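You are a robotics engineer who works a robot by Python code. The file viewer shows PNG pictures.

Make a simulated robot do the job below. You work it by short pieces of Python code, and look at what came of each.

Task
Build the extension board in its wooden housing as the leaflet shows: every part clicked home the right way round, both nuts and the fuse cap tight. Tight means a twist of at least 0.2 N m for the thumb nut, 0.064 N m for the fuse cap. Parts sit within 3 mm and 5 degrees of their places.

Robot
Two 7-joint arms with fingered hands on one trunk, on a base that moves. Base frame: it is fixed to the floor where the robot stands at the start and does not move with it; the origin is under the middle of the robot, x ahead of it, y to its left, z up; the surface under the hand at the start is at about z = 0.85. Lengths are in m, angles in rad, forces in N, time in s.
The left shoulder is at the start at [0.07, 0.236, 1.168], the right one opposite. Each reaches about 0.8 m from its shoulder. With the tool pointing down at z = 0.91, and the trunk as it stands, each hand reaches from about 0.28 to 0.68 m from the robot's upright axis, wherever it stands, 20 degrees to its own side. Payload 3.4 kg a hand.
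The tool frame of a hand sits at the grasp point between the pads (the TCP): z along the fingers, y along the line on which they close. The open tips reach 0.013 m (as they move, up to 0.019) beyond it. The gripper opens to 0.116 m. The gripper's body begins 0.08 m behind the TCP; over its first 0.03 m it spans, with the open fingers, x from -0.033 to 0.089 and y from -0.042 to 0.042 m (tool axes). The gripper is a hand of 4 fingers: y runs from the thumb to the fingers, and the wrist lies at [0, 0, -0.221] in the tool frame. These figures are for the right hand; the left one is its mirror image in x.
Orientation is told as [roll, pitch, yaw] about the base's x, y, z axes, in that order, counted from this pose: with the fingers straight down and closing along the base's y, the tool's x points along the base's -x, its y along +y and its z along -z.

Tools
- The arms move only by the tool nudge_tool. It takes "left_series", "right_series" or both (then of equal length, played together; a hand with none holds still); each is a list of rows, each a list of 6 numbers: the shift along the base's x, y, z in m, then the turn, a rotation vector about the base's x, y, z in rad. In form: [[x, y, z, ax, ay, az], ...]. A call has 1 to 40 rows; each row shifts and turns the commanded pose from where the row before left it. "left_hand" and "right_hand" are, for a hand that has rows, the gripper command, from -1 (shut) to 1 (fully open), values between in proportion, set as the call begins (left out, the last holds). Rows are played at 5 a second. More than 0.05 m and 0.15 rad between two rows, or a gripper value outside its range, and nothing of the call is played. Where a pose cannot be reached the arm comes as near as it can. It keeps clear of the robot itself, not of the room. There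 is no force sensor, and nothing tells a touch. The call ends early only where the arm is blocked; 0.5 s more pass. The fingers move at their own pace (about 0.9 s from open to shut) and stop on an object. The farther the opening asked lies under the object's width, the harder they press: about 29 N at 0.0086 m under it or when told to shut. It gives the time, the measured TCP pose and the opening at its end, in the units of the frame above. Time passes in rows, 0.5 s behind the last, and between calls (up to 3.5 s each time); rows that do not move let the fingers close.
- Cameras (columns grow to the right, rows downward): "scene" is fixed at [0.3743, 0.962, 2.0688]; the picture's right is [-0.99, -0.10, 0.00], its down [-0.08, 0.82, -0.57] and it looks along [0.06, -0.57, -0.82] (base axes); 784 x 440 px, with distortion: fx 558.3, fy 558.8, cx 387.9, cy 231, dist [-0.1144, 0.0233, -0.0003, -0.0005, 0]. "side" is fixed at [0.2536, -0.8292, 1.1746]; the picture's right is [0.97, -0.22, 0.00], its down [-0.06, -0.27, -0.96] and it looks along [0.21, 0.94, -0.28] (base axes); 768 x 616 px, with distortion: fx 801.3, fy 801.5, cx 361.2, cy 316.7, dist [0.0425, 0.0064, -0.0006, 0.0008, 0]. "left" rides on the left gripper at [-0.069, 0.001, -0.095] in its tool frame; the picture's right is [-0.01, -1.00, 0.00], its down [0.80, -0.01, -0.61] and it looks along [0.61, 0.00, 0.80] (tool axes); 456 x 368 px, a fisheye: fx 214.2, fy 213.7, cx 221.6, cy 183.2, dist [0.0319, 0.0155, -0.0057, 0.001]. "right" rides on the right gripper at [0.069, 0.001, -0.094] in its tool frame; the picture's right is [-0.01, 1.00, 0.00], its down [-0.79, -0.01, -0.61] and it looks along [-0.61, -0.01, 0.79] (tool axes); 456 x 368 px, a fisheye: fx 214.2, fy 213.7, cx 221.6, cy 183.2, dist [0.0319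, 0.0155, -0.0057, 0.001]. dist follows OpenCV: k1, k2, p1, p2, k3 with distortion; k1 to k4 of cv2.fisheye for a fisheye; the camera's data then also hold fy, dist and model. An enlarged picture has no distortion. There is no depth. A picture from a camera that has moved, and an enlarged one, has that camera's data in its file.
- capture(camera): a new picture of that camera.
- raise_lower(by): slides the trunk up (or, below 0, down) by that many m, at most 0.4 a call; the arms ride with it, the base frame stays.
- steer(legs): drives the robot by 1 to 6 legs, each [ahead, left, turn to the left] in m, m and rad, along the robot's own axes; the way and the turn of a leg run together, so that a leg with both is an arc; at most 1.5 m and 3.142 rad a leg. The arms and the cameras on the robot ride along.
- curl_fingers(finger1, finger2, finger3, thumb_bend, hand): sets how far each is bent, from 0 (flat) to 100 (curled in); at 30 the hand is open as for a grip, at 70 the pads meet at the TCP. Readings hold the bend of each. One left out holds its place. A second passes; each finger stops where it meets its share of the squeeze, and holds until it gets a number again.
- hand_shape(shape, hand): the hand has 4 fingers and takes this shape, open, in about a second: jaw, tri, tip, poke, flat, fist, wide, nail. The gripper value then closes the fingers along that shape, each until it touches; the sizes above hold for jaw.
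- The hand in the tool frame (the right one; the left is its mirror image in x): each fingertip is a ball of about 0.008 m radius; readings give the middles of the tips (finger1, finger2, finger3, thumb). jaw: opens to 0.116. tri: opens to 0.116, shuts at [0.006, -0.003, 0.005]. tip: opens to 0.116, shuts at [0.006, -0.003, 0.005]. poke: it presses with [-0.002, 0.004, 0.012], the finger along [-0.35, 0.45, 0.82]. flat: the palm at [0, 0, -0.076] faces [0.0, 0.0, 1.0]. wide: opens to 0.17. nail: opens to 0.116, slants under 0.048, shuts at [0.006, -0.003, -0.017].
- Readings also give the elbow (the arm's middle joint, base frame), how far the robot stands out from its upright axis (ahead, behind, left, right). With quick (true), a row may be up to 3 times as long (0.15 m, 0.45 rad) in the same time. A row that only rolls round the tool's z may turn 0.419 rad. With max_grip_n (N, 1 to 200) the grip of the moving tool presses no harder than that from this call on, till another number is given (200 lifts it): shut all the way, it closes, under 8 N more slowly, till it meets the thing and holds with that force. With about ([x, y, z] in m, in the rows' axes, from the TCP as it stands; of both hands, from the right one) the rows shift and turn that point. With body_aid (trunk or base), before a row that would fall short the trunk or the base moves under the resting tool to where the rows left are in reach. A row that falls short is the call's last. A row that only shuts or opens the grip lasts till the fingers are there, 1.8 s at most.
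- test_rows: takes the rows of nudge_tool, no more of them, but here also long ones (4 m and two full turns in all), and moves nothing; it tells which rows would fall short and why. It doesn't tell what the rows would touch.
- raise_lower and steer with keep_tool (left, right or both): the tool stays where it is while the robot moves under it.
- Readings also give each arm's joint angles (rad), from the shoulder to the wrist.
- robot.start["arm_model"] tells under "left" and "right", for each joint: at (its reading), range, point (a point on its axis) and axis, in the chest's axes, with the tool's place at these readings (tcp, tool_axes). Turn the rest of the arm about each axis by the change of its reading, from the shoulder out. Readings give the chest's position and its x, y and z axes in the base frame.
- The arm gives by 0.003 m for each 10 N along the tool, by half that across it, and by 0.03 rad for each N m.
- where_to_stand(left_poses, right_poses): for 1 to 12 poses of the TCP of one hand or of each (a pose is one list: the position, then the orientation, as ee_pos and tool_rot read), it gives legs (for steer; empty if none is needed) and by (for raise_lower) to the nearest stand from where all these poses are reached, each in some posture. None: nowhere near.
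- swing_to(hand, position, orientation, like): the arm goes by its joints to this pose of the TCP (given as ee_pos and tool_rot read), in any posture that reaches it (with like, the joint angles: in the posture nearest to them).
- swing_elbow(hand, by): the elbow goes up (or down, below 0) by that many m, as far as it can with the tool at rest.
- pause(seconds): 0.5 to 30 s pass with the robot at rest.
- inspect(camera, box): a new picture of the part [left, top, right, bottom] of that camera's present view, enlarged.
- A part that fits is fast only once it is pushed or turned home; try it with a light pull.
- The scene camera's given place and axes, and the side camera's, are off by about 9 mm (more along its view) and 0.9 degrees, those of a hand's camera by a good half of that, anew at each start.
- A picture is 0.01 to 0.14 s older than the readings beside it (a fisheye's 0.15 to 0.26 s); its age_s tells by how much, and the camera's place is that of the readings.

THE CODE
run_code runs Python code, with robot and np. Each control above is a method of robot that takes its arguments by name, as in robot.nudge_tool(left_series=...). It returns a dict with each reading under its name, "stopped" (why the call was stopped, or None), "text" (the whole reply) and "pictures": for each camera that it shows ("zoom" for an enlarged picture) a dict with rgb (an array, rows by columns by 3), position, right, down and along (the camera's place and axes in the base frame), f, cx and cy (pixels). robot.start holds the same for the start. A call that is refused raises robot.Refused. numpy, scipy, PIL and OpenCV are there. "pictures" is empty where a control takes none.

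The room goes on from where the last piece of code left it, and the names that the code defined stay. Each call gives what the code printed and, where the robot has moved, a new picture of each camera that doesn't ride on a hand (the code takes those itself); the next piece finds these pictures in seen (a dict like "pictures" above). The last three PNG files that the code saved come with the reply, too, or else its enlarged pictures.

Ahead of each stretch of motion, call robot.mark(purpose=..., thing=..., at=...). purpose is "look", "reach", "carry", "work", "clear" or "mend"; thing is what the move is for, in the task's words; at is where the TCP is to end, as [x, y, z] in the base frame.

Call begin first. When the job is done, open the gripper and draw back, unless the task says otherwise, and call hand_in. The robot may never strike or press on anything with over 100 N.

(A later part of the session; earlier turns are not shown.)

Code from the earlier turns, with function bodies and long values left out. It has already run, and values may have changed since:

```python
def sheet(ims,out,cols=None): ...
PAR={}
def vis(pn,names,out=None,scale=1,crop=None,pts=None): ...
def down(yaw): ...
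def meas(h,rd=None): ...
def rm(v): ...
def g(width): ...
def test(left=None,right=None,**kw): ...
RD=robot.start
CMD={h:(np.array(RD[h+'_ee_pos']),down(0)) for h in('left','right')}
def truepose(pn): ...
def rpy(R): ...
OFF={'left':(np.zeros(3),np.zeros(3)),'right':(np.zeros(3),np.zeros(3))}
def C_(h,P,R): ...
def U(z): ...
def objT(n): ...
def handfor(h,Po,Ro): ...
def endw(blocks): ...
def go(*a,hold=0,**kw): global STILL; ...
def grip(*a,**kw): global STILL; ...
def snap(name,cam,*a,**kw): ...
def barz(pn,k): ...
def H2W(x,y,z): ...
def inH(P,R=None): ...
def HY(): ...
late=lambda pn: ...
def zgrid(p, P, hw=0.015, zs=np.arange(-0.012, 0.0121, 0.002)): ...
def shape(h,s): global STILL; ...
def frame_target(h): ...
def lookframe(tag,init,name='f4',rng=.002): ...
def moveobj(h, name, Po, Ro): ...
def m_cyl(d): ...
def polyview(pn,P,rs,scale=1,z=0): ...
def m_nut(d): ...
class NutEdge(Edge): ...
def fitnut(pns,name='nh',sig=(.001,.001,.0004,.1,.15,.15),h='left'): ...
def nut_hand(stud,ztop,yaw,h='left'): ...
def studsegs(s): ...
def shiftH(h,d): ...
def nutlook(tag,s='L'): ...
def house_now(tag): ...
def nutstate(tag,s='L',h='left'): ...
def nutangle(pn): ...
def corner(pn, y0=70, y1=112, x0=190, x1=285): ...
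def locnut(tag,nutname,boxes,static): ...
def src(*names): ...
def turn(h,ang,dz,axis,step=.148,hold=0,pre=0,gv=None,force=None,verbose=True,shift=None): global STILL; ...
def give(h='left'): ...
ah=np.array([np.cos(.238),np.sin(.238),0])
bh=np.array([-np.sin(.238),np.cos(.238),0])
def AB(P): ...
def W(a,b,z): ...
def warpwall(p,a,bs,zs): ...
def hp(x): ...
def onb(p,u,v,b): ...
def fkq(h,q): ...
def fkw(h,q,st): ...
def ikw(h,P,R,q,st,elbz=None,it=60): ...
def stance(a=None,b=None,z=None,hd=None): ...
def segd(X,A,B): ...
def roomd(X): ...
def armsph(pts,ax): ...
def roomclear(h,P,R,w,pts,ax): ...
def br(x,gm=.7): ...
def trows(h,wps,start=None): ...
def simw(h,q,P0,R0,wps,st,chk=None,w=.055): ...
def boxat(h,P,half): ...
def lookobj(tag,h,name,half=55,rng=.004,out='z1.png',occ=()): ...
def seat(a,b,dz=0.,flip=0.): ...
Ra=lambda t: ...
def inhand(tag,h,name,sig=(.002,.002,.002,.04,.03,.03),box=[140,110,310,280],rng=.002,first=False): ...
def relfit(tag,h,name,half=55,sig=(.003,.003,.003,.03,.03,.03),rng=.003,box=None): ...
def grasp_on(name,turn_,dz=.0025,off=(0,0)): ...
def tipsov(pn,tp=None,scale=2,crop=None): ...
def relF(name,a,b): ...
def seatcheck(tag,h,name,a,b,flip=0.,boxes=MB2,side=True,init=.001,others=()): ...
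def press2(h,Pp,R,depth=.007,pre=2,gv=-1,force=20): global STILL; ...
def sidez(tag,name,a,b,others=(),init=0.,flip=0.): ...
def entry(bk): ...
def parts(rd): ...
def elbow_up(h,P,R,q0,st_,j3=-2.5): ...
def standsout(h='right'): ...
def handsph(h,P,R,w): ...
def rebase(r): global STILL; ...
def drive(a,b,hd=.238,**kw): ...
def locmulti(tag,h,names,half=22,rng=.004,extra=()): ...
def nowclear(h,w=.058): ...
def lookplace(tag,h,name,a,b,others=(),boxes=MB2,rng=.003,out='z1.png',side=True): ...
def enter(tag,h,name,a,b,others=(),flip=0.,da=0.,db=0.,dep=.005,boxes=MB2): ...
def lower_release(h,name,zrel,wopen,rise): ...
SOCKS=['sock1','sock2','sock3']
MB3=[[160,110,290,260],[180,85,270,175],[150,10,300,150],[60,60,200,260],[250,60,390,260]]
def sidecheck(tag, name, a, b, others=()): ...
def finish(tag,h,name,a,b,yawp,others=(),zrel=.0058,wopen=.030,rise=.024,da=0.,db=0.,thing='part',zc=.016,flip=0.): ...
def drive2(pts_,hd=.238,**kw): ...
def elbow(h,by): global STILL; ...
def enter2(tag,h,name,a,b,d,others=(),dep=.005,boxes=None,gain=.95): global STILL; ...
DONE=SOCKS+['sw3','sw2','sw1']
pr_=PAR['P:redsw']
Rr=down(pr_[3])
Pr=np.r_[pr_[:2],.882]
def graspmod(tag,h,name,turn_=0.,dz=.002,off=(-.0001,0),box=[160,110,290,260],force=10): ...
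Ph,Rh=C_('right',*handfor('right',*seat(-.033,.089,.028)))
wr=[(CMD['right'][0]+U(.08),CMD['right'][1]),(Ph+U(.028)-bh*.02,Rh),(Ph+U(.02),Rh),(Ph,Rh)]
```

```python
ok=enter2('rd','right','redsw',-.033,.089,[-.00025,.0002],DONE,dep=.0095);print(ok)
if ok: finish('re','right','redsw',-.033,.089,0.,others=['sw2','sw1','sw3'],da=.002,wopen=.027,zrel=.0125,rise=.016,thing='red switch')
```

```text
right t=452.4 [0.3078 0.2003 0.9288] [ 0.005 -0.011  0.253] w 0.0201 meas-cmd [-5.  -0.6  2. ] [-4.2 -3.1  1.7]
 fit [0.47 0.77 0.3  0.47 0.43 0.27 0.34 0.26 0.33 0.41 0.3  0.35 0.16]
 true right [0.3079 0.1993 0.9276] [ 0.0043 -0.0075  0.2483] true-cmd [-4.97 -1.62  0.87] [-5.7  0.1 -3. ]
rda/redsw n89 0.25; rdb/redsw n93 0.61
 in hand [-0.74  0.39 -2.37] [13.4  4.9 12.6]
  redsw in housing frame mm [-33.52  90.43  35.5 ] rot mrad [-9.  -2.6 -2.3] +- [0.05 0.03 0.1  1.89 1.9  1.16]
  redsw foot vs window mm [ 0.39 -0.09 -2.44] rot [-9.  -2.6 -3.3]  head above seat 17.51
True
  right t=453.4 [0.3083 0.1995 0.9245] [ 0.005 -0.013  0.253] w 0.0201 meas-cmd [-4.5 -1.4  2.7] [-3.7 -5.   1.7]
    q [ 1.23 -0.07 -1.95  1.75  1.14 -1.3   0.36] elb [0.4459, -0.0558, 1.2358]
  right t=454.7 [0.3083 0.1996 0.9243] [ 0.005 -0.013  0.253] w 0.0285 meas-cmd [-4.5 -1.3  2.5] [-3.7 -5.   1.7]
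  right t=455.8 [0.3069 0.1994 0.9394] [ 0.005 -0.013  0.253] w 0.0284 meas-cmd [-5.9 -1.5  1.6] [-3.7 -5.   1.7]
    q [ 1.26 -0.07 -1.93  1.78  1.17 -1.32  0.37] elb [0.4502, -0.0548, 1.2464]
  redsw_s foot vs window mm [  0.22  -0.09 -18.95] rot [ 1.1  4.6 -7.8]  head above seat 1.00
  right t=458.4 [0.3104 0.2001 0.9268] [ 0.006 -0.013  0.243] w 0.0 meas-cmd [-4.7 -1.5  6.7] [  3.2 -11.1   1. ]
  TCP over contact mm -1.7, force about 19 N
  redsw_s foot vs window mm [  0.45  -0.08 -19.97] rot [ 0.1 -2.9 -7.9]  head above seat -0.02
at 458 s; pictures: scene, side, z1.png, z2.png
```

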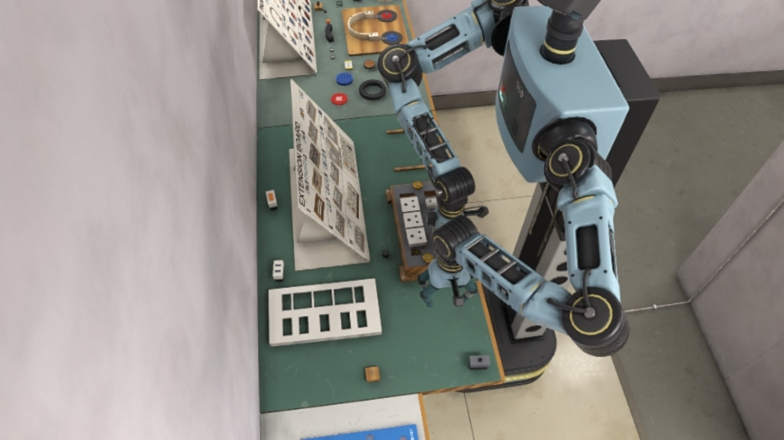

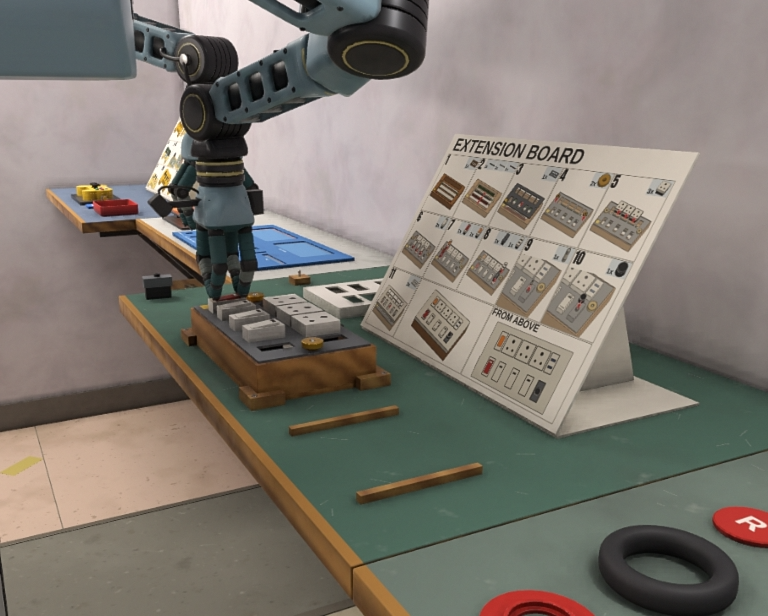

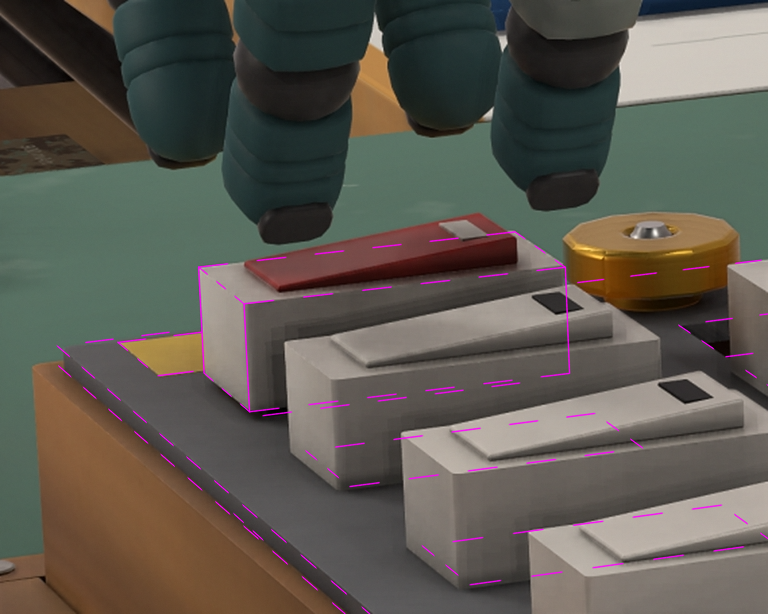

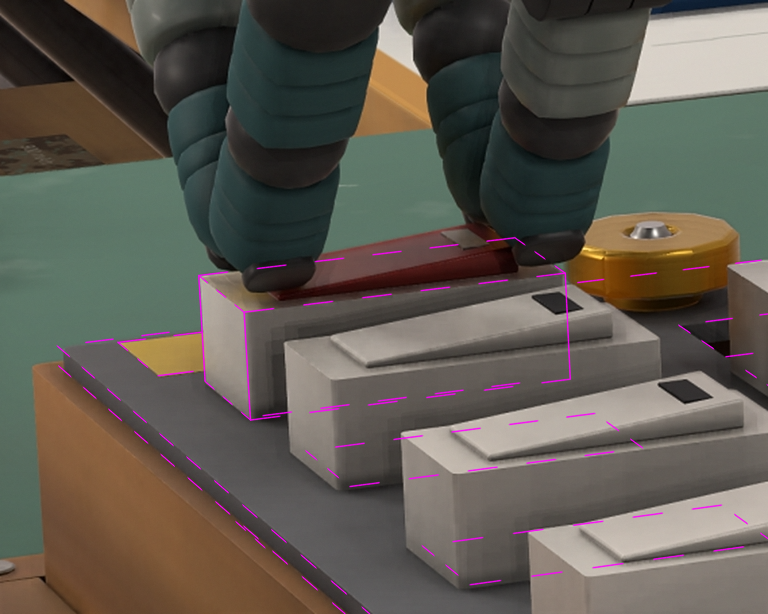

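```python
DONE=SOCKS+['sw3','sw2','sw1','redsw']
def pinch_pose(h,name,pair,psi=0.,lean=0.,delta=0.,depth=.007,sgn=1):
    # one finger pair on the part's two ends; pair +1 is the one at the camera
    Po,Ro=objT(name);R=Ro@down(sgn*np.pi/2+psi);s=(1 if h=='right' else -1)
    R=R@rm(np.array([0,lean*s,0]));c=Po-U(depth)+Ro@np.array([0,delta*sgn,0]);return c-R@np.array([s*pair*.019,0,.0045]),R
res=[]
stF=stance(.284,.03,None,.238)
for pair in(-1,1):
  for psi in(0,.15,.3):
    for lean in np.arange(-.2,.201,.02):
      for delta in(-.003,0,.003):
        P,R=pinch_pose('right','lamp',pair,psi,lean,delta)
        q,e,pts,ax=ikw('right',P,R,np.array([1.47,.42,-2.17,1.35,1.65,-.88,-.65]),stF);c=roomclear('right',P,R,.056,pts,ax)
        res.append((min(c['fore'][1],c['wrist'][0],c['hand'][0],c['hand'][2]),pair,psi,round(lean,2),delta,c['fore'][1],c['wrist'][0],c['hand'][0],c['hand'][2],round(q[2],2),round(R[:,2]@ah,3),AB(P)[0]))
for pair in(-1,1):
  for psi in(0,.15,.3):
    for delta in(-.003,0,.003): print(max([r for r in res if r[1]==pair and r[2]==psi and r[4]==delta]))
```

```text
(2, -1, 0, np.float64(0.08), -0.003, 14, 5, 21, 2, np.float64(-2.18), np.float64(-0.079), np.float64(0.7577))
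(2, -1, 0, np.float64(0.08), 0, 16, 2, 18, 5, np.float64(-2.17), np.float64(-0.079), np.float64(0.7606))
(4, -1, 0, np.float64(0.06), 0.003, 15, 4, 19, 5, np.float64(-2.18), np.float64(-0.059), np.float64(0.7635))
(4, -1, 0.15, np.float64(0.08), -0.003, 14, 5, 20, 4, np.float64(-2.18), np.float64(-0.077), np.float64(0.7583))
(4, -1, 0.15, np.float64(0.06), 0, 14, 6, 19, 4, np.float64(-2.18), np.float64(-0.057), np.float64(0.7611))
(4, -1, 0.15, np.float64(0.04), 0.003, 13, 8, 17, 4, np.float64(-2.19), np.float64(-0.038), np.float64(0.764))
(5, -1, 0.3, np.float64(0.08), -0.003, 14, 5, 14, 7, np.float64(-2.18), np.float64(-0.072), np.float64(0.7593))
(6, -1, 0.3, np.float64(0.06), 0, 14, 6, 12, 8, np.float64(-2.18), np.float64(-0.054), np.float64(0.7621))
(7, -1, 0.3, np.float64(0.04), 0.003, 13, 7, 10, 8, np.float64(-2.19), np.float64(-0.036), np.float64(0.765))
(0, 1, 0, np.float64(-0.12), -0.003, 11, 13, 0, 11, np.float64(-2.22), np.float64(0.119), np.float64(0.7942))
(-3, 1, 0, np.float64(-0.12), 0, 13, 9, -3, 14, np.float64(-2.22), np.float64(0.119), np.float64(0.7972))
(-6, 1, 0, np.float64(-0.12), 0.003, 15, 6, -6, 17, np.float64(-2.21), np.float64(0.119), np.float64(0.8002))
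(-4, 1, 0.15, np.float64(-0.18), -0.003, 3, 26, -4, 5, np.float64(-2.25), np.float64(0.172), np.float64(0.7932))
(-7, 1, 0.15, np.float64(-0.18), 0, 5, 23, -7, 8, np.float64(-2.24), np.float64(0.172), np.float64(0.7962))
(-10, 1, 0.15, np.float64(-0.18), 0.003, 7, 20, -10, 11, np.float64(-2.24), np.float64(0.172), np.float64(0.7992))
(-8, 1, 0.3, np.float64(-0.2), -0.003, 1, 29, -8, 7, np.float64(-2.24), np.float64(0.18), np.float64(0.7921))
(-11, 1, 0.3, np.float64(-0.2), 0, 3, 26, -11, 9, np.float64(-2.24), np.float64(0.18), np.float64(0.7951))
(-14, 1, 0.3, np.float64(-0.2), 0.003, 4, 23, -14, 12, np.float64(-2.23), np.float64(0.18), np.float64(0.7981))
at 458 s; pictures: none, as the robot has not moved
```

```python
PLm,RLm=pinch_pose('right','lamp',-1,.1,.055,.002);PUs,RUs=pinch_pose('left','usb',1,0,-.1,0,sgn=-1)
print(AB(PLm),rpy(RLm),RLm[:,2]@ah,AB(PUs),rpy(RUs),RUs[:,2]@ah)
stP=stance();dF=W(.184,0,0)
wrP=[(CMD['right'][0]+U(.04),CMD['right'][1]),(W(.44,-.30,.98),RLm),(W(.55,-.42,.98),RLm)]
wlP=[(W(.45,.28,.98),down(2.5)),(W(.55,.215,.97),RUs)]
for h,wp,way in[('right',wrP,[(W(.758,-.35,.945),RLm),(W(.761,-.2,.93),RLm),(PLm+U(.028),RLm),(PLm,RLm)]),('left',wlP,[(W(.775,.16,.94),RUs),(PUs+U(.028),RUs),(PUs,RUs)])]:
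    q,e,pts,cl,_=simw(h,np.array(RD[h+'_joint angles']),*CMD[h],wp,stP,chk=True,w=.056);print(h,q.round(2),round(e,4),{k:v.tolist() for k,v in cl.items()})
    P0,R0=wp[-1];print('  drive',[roomclear(h,P0+dF*u,R0,.056,pts+dF*u,fkw(h,q,stP)[3])['hand'][:2] for u in(.2,.4,.6,.8,1)])
    P0=P0+dF
    for P,R in way:
        q,e,pts,cl,_=simw(h,q,P0,R0,[(P,R)],stF,chk=True,w=.056);P0=P;print('  ',AB(P),q.round(2),round(e,4),AB(pts[3]).round(3),{k:v.tolist() for k,v in cl.items() if k!='upper'})
test(left=wlP,right=wrP,blend=.02)
```

```text
[ 0.7628 -0.1185  0.8831] [-0.      0.055   0.4765] -0.05341221504323295 [0.7849 0.1115 0.8839] [ 0.      0.1    -2.9988] 0.09937885780012735
right [ 1.66  1.21 -2.12  1.48  1.65 -1.17 -1.57] 0.0 {'upper': [333, 235, 238], 'fore': [255, 174, 233], 'wrist': [225, 141, 201], 'hand': [232, 65, 157]}
  drive [[195, 48], [158, 39], [121, 46], [85, 54], [48, 72]]
   [ 0.758 -0.35   0.945] [ 1.56  1.   -2.12  1.43  1.66 -1.08 -1.4 ] 0.0 [ 0.52  -0.425  1.322] {'fore': [44, 54, 153], 'wrist': [14, 56, 148], 'hand': [24, 44, 76]}
   [ 0.761 -0.2    0.93 ] [ 1.52  0.7  -2.1   1.5   1.6  -1.06 -1.01] 0.0 [ 0.576 -0.365  1.312] {'fore': [35, 39, 102], 'wrist': [7, 45, 103], 'hand': [21, 14, 16]}
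   [ 0.7628 -0.1185  0.9111] [ 1.45  0.47 -2.07  1.39  1.6  -1.05 -0.87] 0.0 [ 0.604 -0.309  1.294] {'fore': [30, 29, 91], 'wrist': [6, 41, 92], 'hand': [19, 22, 12]}
   [ 0.7628 -0.1185  0.8831] [ 1.39  0.43 -2.08  1.31  1.59 -1.01 -0.9 ] 0.0 [ 0.604 -0.299  1.278] {'fore': [30, 11, 73], 'wrist': [6, 39, 80], 'hand': [19, 36, 5]}
left [ 0.89  0.84 -1.23  1.87 -2.12  1.46  2.45] 0.0 {'upper': [431, 441, 507], 'fore': [279, 199, 261], 'wrist': [252, 168, 235], 'hand': [245, 69, 166]}
  drive [[208, 51], [172, 45], [135, 49], [98, 58], [61, 78]]
   [0.775 0.16  0.94 ] [ 0.93  0.57 -1.27  1.56 -2.18  1.42  2.41] 0.0 [0.553 0.389 1.199] {'fore': [55, 64, 170], 'wrist': [27, 53, 153], 'hand': [20, 56, 99]}
   [0.7849 0.1115 0.9119] [ 0.92  0.38 -1.31  1.36 -2.23  1.38  2.43] 0.0 [0.567 0.341 1.186] {'fore': [44, 24, 124], 'wrist': [17, 31, 115], 'hand': [10, 41, 66]}
   [0.7849 0.1115 0.8839] [ 0.89  0.35 -1.33  1.28 -2.25  1.31  2.4 ] 0.0 [0.564 0.332 1.178] {'fore': [45, 18, 113], 'wrist': [17, 29, 102], 'hand': [10, 46, 60]}
18 rows: every row is in reach
left fingertips at the last pose, as now bent (base frame): [[0.472, 0.299, 0.968], [0.509, 0.304, 0.972], [0.498, 0.378, 0.972], [0.46, 0.372, 0.969]]
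right fingertips at the last pose, as now bent (base frame): [[0.609, -0.284, 0.979], [0.642, -0.265, 0.977], [0.649, -0.278, 0.977], [0.614, -0.293, 0.979]]
at 458 s; pictures: scene, side
```

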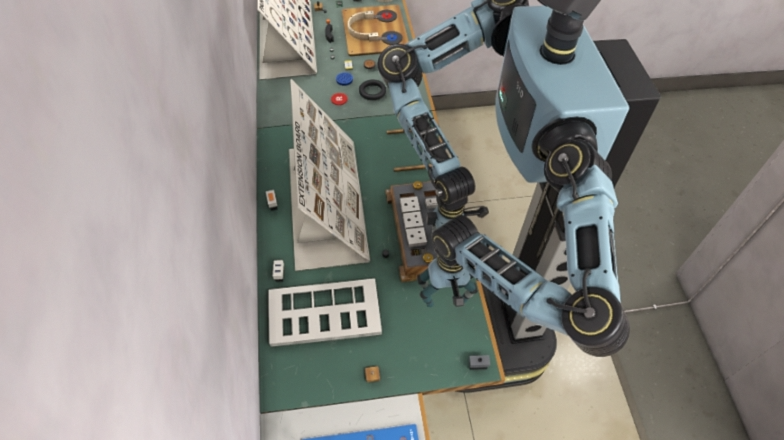

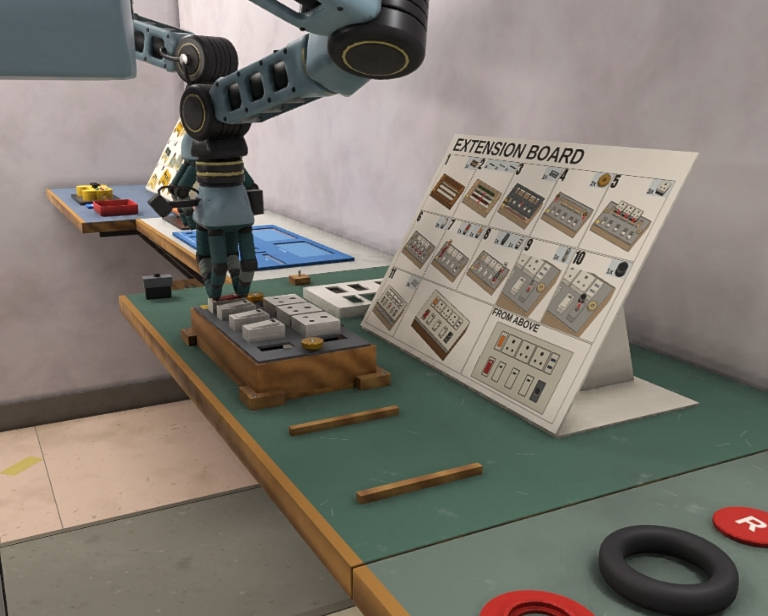

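```python
robot.mark(purpose="reach",thing="lamp and USB module",at=[float(x) for x in PLm])
wrP=[wrP[0]]+[C_('right',*w) for w in wrP[1:]];wlP=[C_('left',*w) for w in wlP]
go(left=wlP,right=wrP,rg=g(.056),lg=g(.057),blend=.02)
print(AB(meas('right')[0]),AB(meas('left')[0]))
assert AB(meas('right')[0])[1]<-.41 and AB(meas('left')[0])[1]>.205
drive2([(.284,.03)])
STILL=True
ns=locmulti('fe_','left',['usb','cover'],half=25);nowclear('left',.056)
ns2=locmulti('ff_','right',['lamp'],half=25);nowclear('right',.056)
sheet([vis(n,[n[3:]]) for n in ns+ns2],'z1.png')
```

```text
left t=463.1 [0.484  0.3384 0.9703] [-0.003  0.096 -2.997] w 0.0573 meas-cmd [ 1.3 -0.6  4.4] [ 6.9  4.  12.3]
    q [ 0.89  0.85 -1.23  1.88 -2.12  1.46  2.46] elb [0.2194, 0.5188, 1.2186]
  right t=463.1 [ 0.6351 -0.2792  0.9808] [0.002 0.05  0.483] w 0.0558 meas-cmd [-3.4 -2.3  1.7] [-1.6 -3.4  3.4]
    q [ 1.58  1.23 -2.01  1.49  1.62 -1.19 -1.58] elb [0.384, -0.3789, 1.3247]
[ 0.5514 -0.4211  0.9808] [0.5501 0.2148 0.9703]
  left t=465.3 [0.6619 0.3794 0.9696] [-0.003  0.094 -2.997] w 0.0573 meas-cmd [ 1.1 -0.4  4.1] [ 4.5 -0.4 10.2]
  right t=465.3 [ 0.8145 -0.2373  0.9803] [0.004 0.052 0.482] w 0.0558 meas-cmd [-5.  -1.6  0.9] [-5.7  0.1 -3. ]
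base [0.2854 0.0283] 0.23 chest z 1.3371 None
[0.004, 0.0003, 1.0]
 fit [0.34 0.36]
 true left [0.6604 0.3778 0.9714] [-0.0044  0.0993 -2.9965] true-cmd [-0.36 -2.03  5.96] [ 6.6 -5.5 10.9]
  elbow [0.5164 0.449  1.2206] model [0.5217 0.447  1.2193] TCP [0.7309 0.2114 0.9714]
   {'upper': [247, 339, 410], 'fore': [97, 115, 219], 'wrist': [71, 89, 194], 'hand': [64, 73, 133]}
 fit [0.13]
 true right [ 0.8132 -0.238   0.9783] [0.005  0.0538 0.4839] true-cmd [-6.32 -2.3  -1.15] [-5.7  2.2 -1.1]
  elbow [ 0.4653 -0.4582  1.3277] model [ 0.4668 -0.4618  1.3263] TCP [ 0.7341 -0.423   0.9783]
   {'upper': [299, 279, 329], 'fore': [73, 108, 212], 'wrist': [43, 101, 206], 'hand': [48, 75, 138]}
at 465 s; pictures: scene, side, z1.png
```

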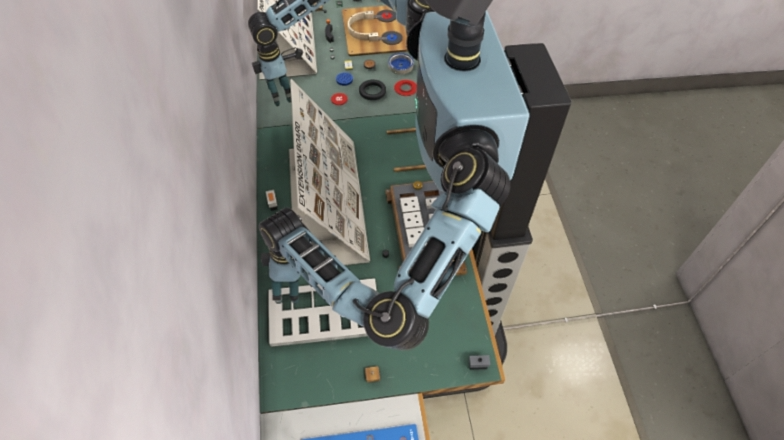

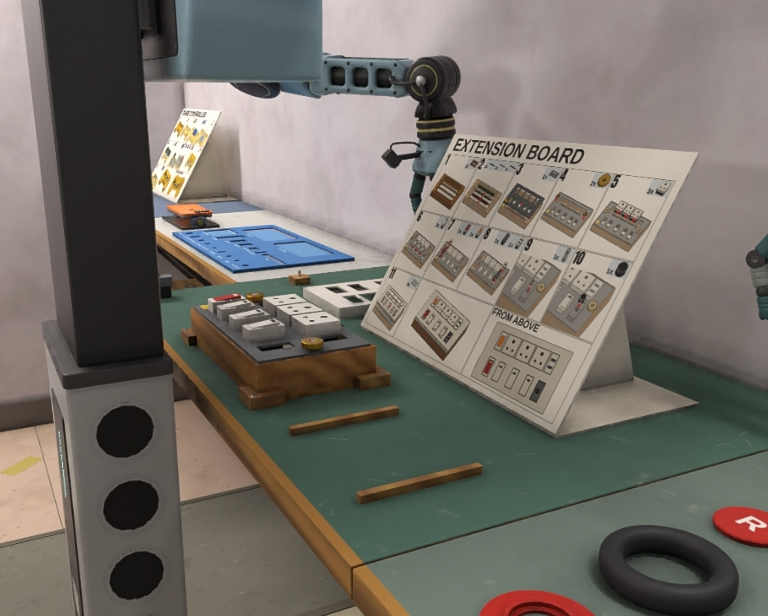

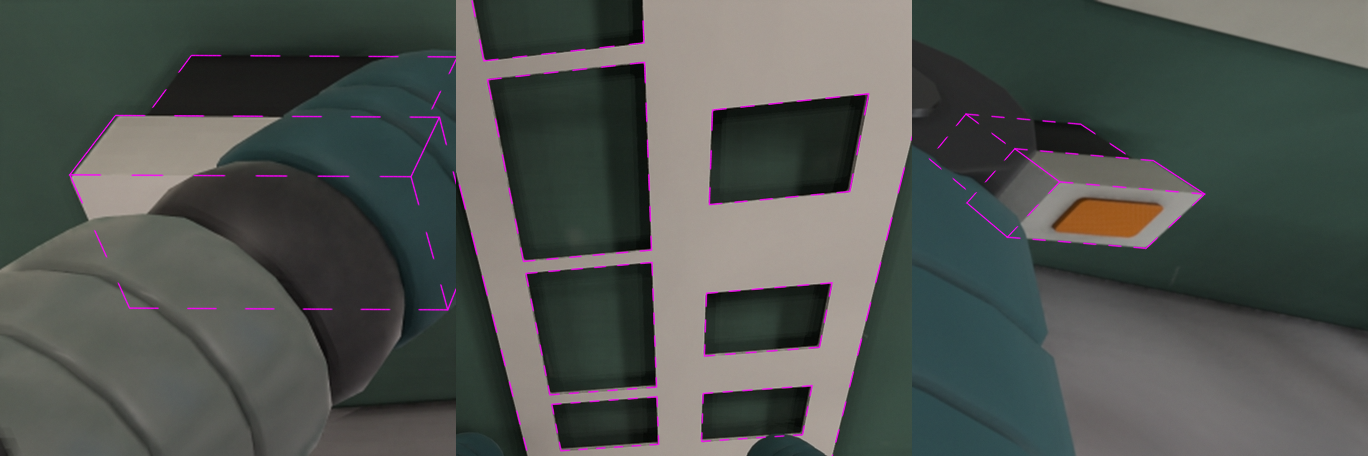

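```python
wr=[C_('right',W(.753,-.35,.945),RLm),C_('right',W(.757,-.245,.932),RLm)]
wl=[C_('left',W(.77,.16,.94),RUs),C_('left',PUs+U(.028)-ah*.003,RUs)]
go(left=wl,right=wr,hold=3,v=.022,blend=.015)
ns=locmulti('fg_','right',['lamp'],half=32);nowclear('right',.056);standsout()
ns=lookobj('ua','left','usb',half=55,out='z2.png');nowclear('left',.056)
vis('fg_lamp',['lamp'],'z1.png');None
```

```text
left t=468.1 [0.734  0.2947 0.9098] [-0.003  0.096 -2.997] w 0.0573 meas-cmd [ 0.  -0.1  3.8] [ 9.  -1.1 12.9]
    q [ 0.92  0.41 -1.31  1.41 -2.23  1.4   2.45] elb [0.4711, 0.4695, 1.1821]
  right t=468.1 [ 0.7925 -0.0588  0.9346] [0.002 0.054 0.474] w 0.0558 meas-cmd [-7.2 -1.5  1.5] [-3.5  2.2 -3.8]
    q [ 1.47  0.85 -2.    1.56  1.53 -1.11 -1.09] elb [0.6262, -0.2574, 1.3036]
 fit [0.31]
 true right [ 0.7913 -0.0604  0.9315] [0.0009 0.0555 0.4716] true-cmd [-8.47 -3.08 -1.65] [-5.1  3.1 -6.1]
  elbow [ 0.5479 -0.3978  1.3036] model [ 0.548  -0.4     1.3053] TCP [ 0.7547 -0.2452  0.9315]
   {'upper': [217, 188, 253], 'fore': [45, 32, 99], 'wrist': [15, 40, 99], 'hand': [27, 15, 22]}
stands out 0.538 -> a 0.8234 [('rwrist', 9), ('lfing', 11), ('lpalm', 15)] beyond TCP 0.065
 fit [0.26] [-1.5  0.1 -1.1 -6.7  1.4 -0.7]
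 true left [0.7347 0.2932 0.9111] [-0.0043  0.1031 -2.9921] true-cmd [ 0.7  -1.6   5.18] [11.3 -7.9 18. ]
 obj in tool [-19.23  -0.01  24.74] yaw diff 0.0067
  elbow [0.5685 0.3452 1.1821] model [0.5692 0.344  1.1848] TCP [0.7831 0.1117 0.9111]
   {'upper': [193, 220, 299], 'fore': [46, 22, 123], 'wrist': [19, 30, 113], 'hand': [12, 41, 65]}
at 468 s; pictures: scene, side, z2.png, z1.png
```

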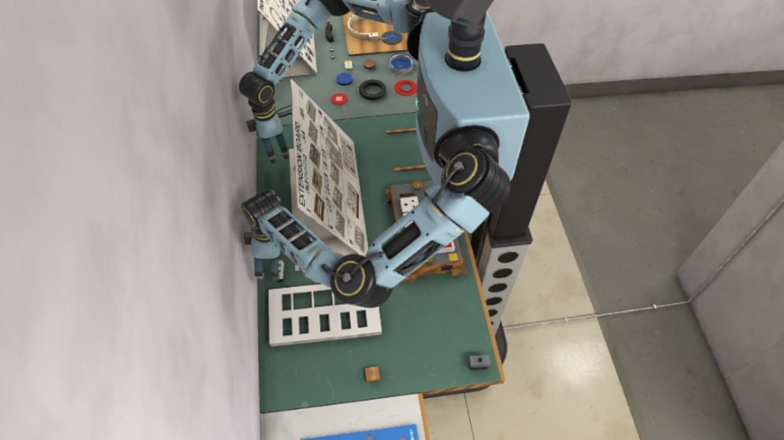

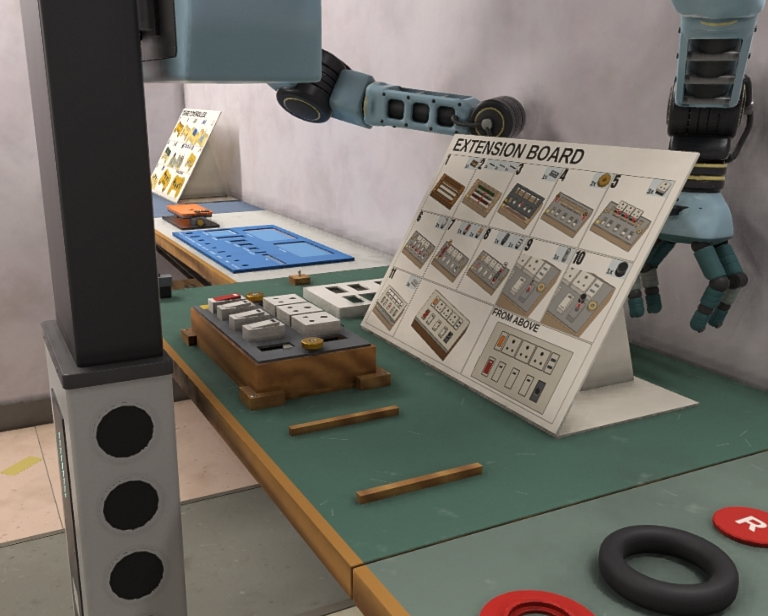

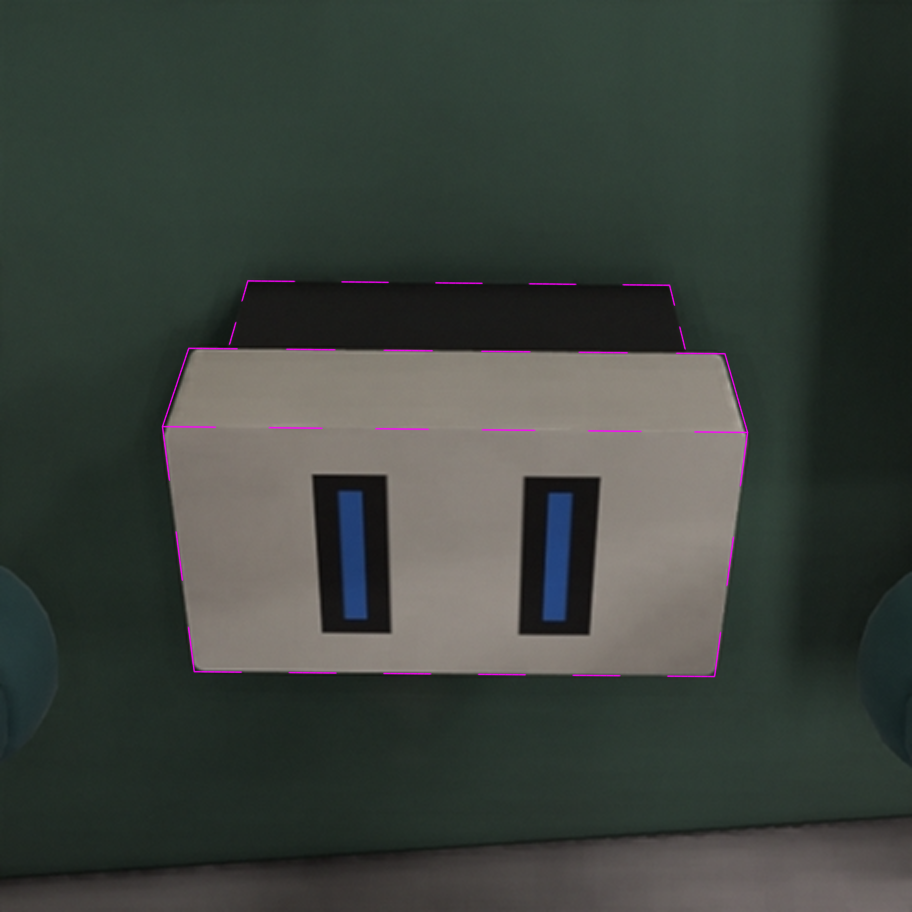

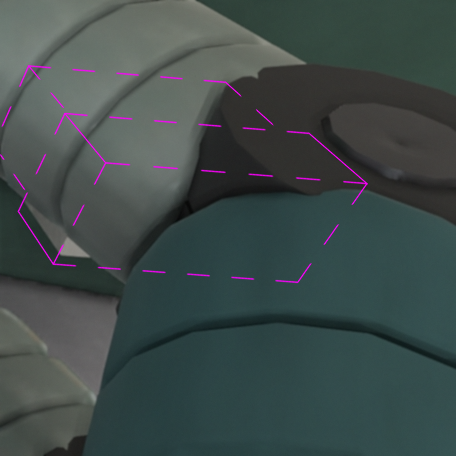

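```python
OFF['right']=(np.array([-.008,-.0025,-.0005]),np.array([-.004,.002,-.004]))
wr=[C_('right',W(.760,-.17,.92),RLm),C_('right',PLm+U(.028)-ah*.002,RLm)]
wl=[C_('left',PUs+U(.02),RUs),C_('left',PUs,RUs)]
go(left=wl,right=wr,hold=3,v=.016,blend=.008)
ns=lookobj('la','right','lamp',half=50,out='z1.png');nowclear('right',.056);standsout()
i1=relfit('ub','left','usb',box=[160,90,290,220],sig=(.002,.002,.0015,.02,.008,.008));nowclear('left',.056);sheet([i1],'z2.png')
```

```text
left t=471.0 [0.736  0.2949 0.8839] [ 0.006  0.095 -3.003] w 0.0573 meas-cmd [ 0.2 -0.1  5.2] [ 4.7 -3.8 13.3]
    q [ 0.88  0.37 -1.32  1.31 -2.25  1.32  2.41] elb [0.4678, 0.46, 1.1765]
  right t=471.0 [0.767  0.0654 0.9126] [0.002 0.054 0.474] w 0.0558 meas-cmd [-8.3 -1.3  1. ] [-1.8  2.  -6.6]
    q [ 1.4   0.5  -1.98  1.42  1.52 -1.1  -0.85] elb [0.6552, -0.168, 1.2842]
 fit [0.07] [-0.3  0.2  0.1  0.4 -2.1 -2.6]
 true right [0.768  0.0639 0.9109] [0.0007 0.0555 0.4707] true-cmd [-7.29 -2.79 -0.73] [-3.7  2.8 -9.8]
 obj in tool [-19.61   0.4   25.26] yaw diff 0.0942
  elbow [ 0.5971 -0.3177  1.2842] model [ 0.5982 -0.3209  1.2848] TCP [ 0.7615 -0.119   0.9109]
   {'upper': [168, 124, 181], 'fore': [33, 25, 88], 'wrist': [8, 38, 90], 'hand': [20, 31, 11]}
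stands out 0.543 -> a 0.8284 [('rwrist', 10), ('lfing', 13), ('lpalm', 17)] beyond TCP 0.0665
ub/usb n148 0.18
 true left [0.7369 0.2954 0.884 ] [ 0.004   0.0956 -3.0046] true-cmd [1.12 0.38 5.23] [ 6.7 -4.1 11.8]
 obj in tool [-19.07  -0.11  -2.41] [-101.8    3.2 1571.1]
  elbow [0.5631 0.3367 1.1765] model [0.5664 0.3341 1.1787] TCP [0.7858 0.1134 0.884 ]
   {'upper': [195, 214, 292], 'fore': [43, 21, 116], 'wrist': [16, 31, 104], 'hand': [9, 57, 62]}
at 471 s; pictures: scene, side, z1.png, z2.png
```

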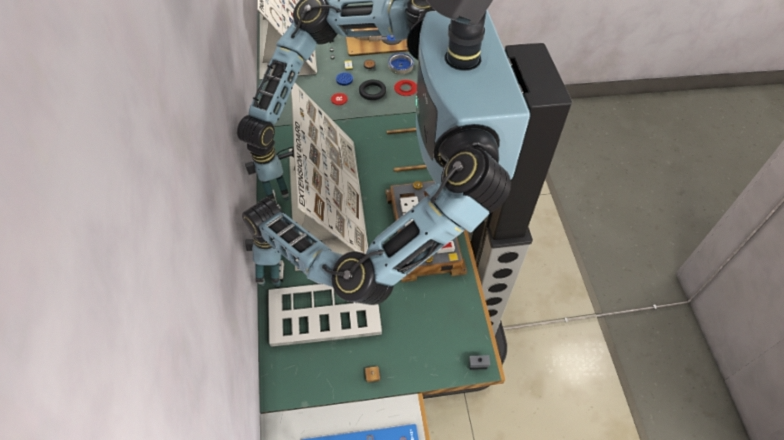

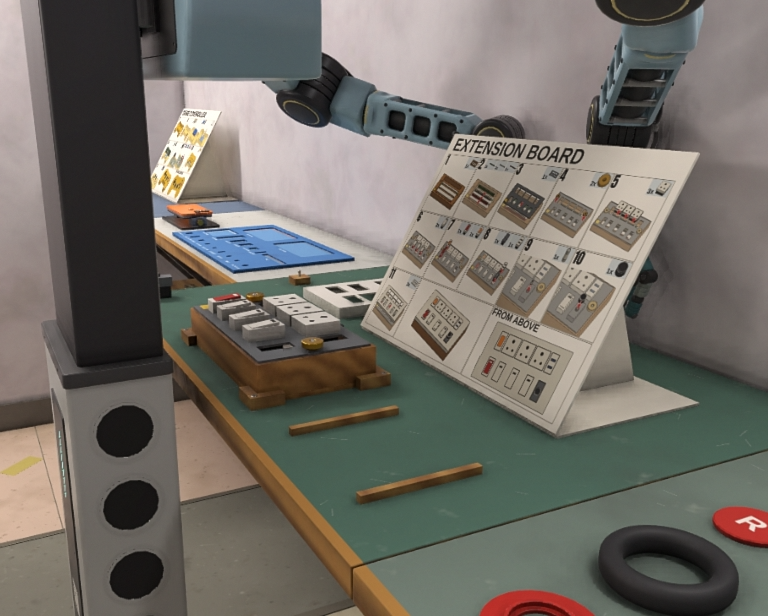

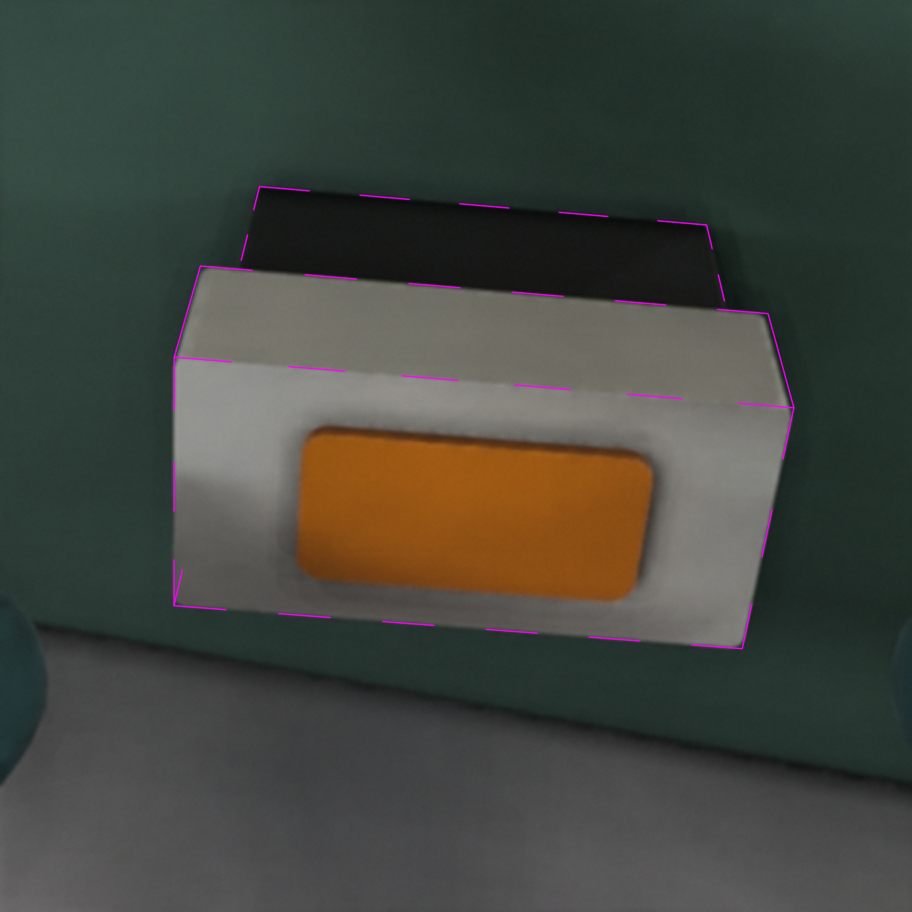

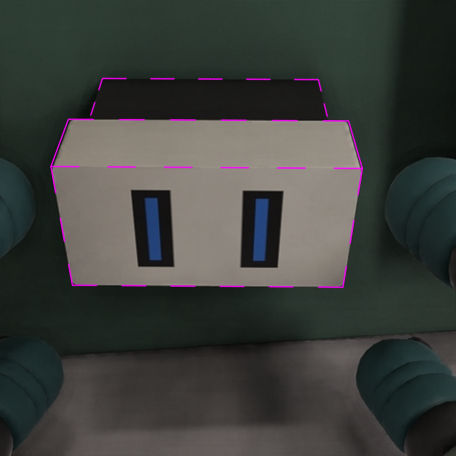

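```python
PLm,RLm=pinch_pose('right','lamp',-1,.1,.05,.0015,depth=.0065)
q0=np.array(RD['right_joint angles'])
for zc in(1.337,1.37,1.40):
  for j3 in(-1.98,-2.1,-2.2):
    st_=stance(z=zc);q,e,pts,ax=elbow_up('right',PLm,RLm,q0,st_,j3);c=roomclear('right',PLm,RLm,.056,pts,ax);print(zc,j3,q.round(2),round(e,4),c['fore'][1],c['wrist'][0],c['hand'])
```

```text
1.337 -1.98 [ 1.33  0.45 -1.98  1.33  1.5  -1.06 -0.88] 0.0 7 7 [20, 45, 3]
1.337 -2.1 [ 1.4   0.42 -2.1   1.33  1.59 -1.   -0.88] 0.0 11 7 [20, 45, 3]
1.337 -2.2 [ 1.46  0.38 -2.2   1.33  1.68 -0.94 -0.89] 0.0 14 7 [20, 45, 3]
1.37 -1.98 [ 1.25  0.4  -1.98  1.22  1.48 -1.02 -0.92] 0.0 9 7 [20, 45, 3]
1.37 -2.1 [ 1.32  0.37 -2.1   1.22  1.58 -0.95 -0.92] 0.0 13 7 [20, 45, 3]
1.37 -2.2 [ 1.37  0.34 -2.2   1.22  1.67 -0.9  -0.92] 0.0 15 7 [20, 45, 3]
1.4 -1.98 [ 1.18  0.35 -1.98  1.1   1.49 -0.97 -0.97] 0.0 10 7 [20, 45, 3]
1.4 -2.1 [ 1.24  0.32 -2.1   1.1   1.59 -0.92 -0.97] 0.0 14 7 [20, 45, 3]
1.4 -2.2 [ 1.29  0.29 -2.2   1.1   1.68 -0.87 -0.97] 0.0 16 7 [20, 45, 3]
at 471 s; pictures: none, as the robot has not moved
```

```python
PLm,RLm=pinch_pose('right','lamp',-1,.1,.055,.0018,depth=.0065)
go(left=[(CMD['left'][0]+U(1e-5),None)],lg=-1,force=14,right=[C_('right',PLm+U(.02),RLm),C_('right',PLm,RLm)],hold=3,v=.007,blend=.003)
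i1=relfit('lb','right','lamp',box=[165,150,285,250],sig=(.002,.002,.0015,.02,.008,.008));nowclear('right',.056);standsout()
i2=inhand('uc','left','usb',box=[160,90,290,220],first=True);sheet([i1,i2],'z1.png')
```

```text
left t=473.5 [0.7369 0.2959 0.8831] [ 0.006  0.095 -3.003] w 0.0276 meas-cmd [1.1 0.9 4.4] [ 4.7 -3.8 13.3]
    q [ 0.88  0.37 -1.32  1.31 -2.25  1.31  2.4 ] elb [0.4678, 0.46, 1.1765]
  right t=473.5 [0.7692 0.067  0.8862] [-0.004  0.057  0.483] w 0.0558 meas-cmd [-7.2 -0.4  1.9] [-8.1  2.7 -3.1]
    q [ 1.34  0.46 -1.98  1.34  1.5  -1.07 -0.88] elb [0.6531, -0.1561, 1.2677]
lb/lamp n147 0.10
 true right [0.769  0.0649 0.8846] [-0.0067  0.0587  0.4802] true-cmd [-7.4  -2.52  0.33] [-11.4   3.   -5.8]
 obj in tool [-17.05   0.01  -1.7 ] [   57.9    14.9 -1672.7]
  elbow [ 0.5979 -0.3057  1.2677] model [ 0.5989 -0.3094  1.2687] TCP [ 0.7626 -0.1183  0.8846]
   {'upper': [167, 111, 164], 'fore': [31, 8, 70], 'wrist': [7, 38, 79], 'hand': [19, 45, 5]}
stands out 0.544 -> a 0.8294 [('rwrist', 8), ('lfing', 15), ('lpalm', 17)] beyond TCP 0.065
uc/usb n150 0.13
 in hand [-19.19  -0.12  -3.08] [  100.7     2.  -1571.6]
   tips [[-0.0196, 0.0298, 0.0054], [0.0189, 0.0076, 0.0055], [0.019, -0.007, 0.0047], [-0.0188, -0.0298, 0.0051]] 0.0276
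at 473 s; pictures: scene, side, z1.png
```

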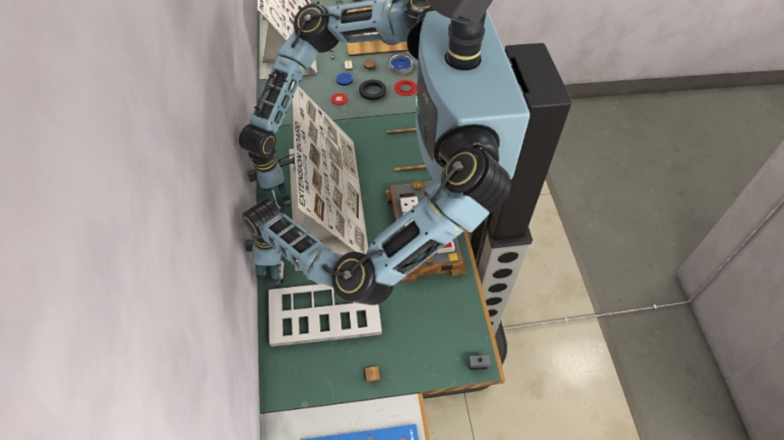

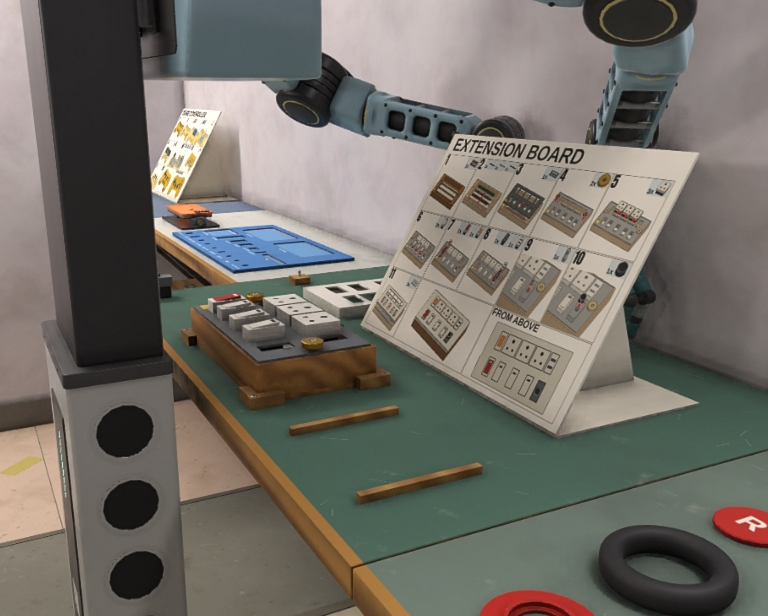

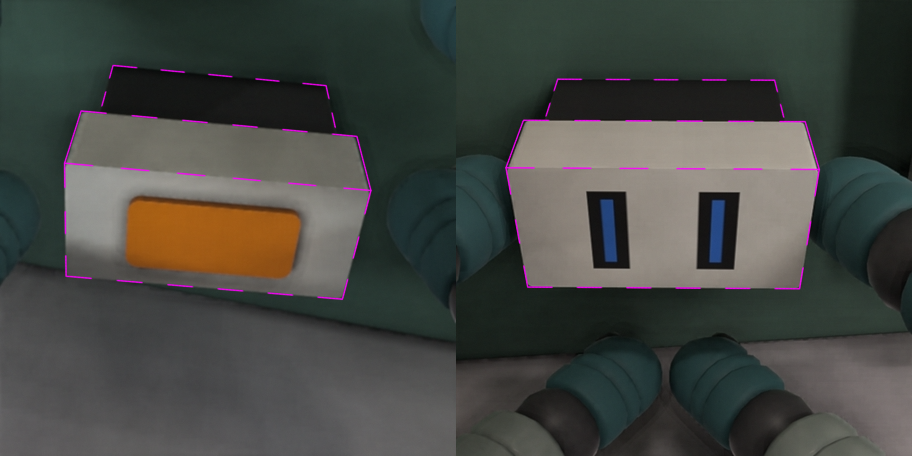

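```python
grip('right',-1,force=14,rows=3)
i1=inhand('lc','right','lamp',box=[165,150,285,250],first=True)
robot.mark(purpose="carry",thing="lamp and USB module",at=[float(x) for x in seat(.033,.089,.028)[0]])
go(left=[(CMD['left'][0]+U(.014),None)],right=[(CMD['right'][0]+U(.014),None)],v=.008,hold=3)
i2=inhand('ld','right','lamp',box=[165,150,285,250]);i3=inhand('ud','left','usb',box=[160,90,290,220]);sheet([i1,i2,i3],'z1.png')
```

```text
right t=479.0 [0.7692 0.067  0.8861] [-0.004  0.057  0.483] w 0.0133 meas-cmd [-7.2 -0.4  1.8] [-8.1  2.7 -3.1]
lc/lamp n102 0.08
 in hand [-16.96   0.28  -2.36] [ -61.4   12.3 1654.4]
   tips [[0.0189, 0.0064, 0.0043], [-0.0191, 0.0279, 0.0038], [-0.0189, -0.0283, 0.0037], [0.0189, -0.0046, 0.003]] 0.0133
  left t=480.6 [0.7366 0.2955 0.897 ] [ 0.006  0.095 -3.003] w 0.0273 meas-cmd [0.8 0.5 4.3] [ 4.7 -3.8 13.3]
    q [ 0.9   0.39 -1.31  1.35 -2.24  1.35  2.42] elb [0.4695, 0.4608, 1.1823]
  right t=480.6 [0.7676 0.0658 0.8997] [-0.004  0.057  0.483] w 0.0133 meas-cmd [-8.8 -1.6  1.4] [-8.1  2.7 -3.1]
    q [ 1.36  0.48 -1.97  1.38  1.5  -1.09 -0.87] elb [0.6565, -0.1618, 1.2753]
ld/lamp n102 0.09
 in hand [-17.03   0.25  -2.28] [ -60.6   13.3 1653.1]
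   tips [[0.0189, 0.0064, 0.0043], [-0.0191, 0.0279, 0.0038], [-0.0189, -0.0283, 0.0037], [0.0189, -0.0046, 0.003]] 0.0133
ud/usb n136 0.08
 in hand [-19.23  -0.08  -3.6 ] [   94.7    14.9 -1572.6]
   tips [[-0.0186, 0.0271, 0.0038], [0.0191, 0.0049, 0.0027], [0.0183, -0.0049, 0.0036], [-0.0196, -0.0271, 0.0036]] 0.0273
at 482 s; pictures: scene, side, z1.png
```

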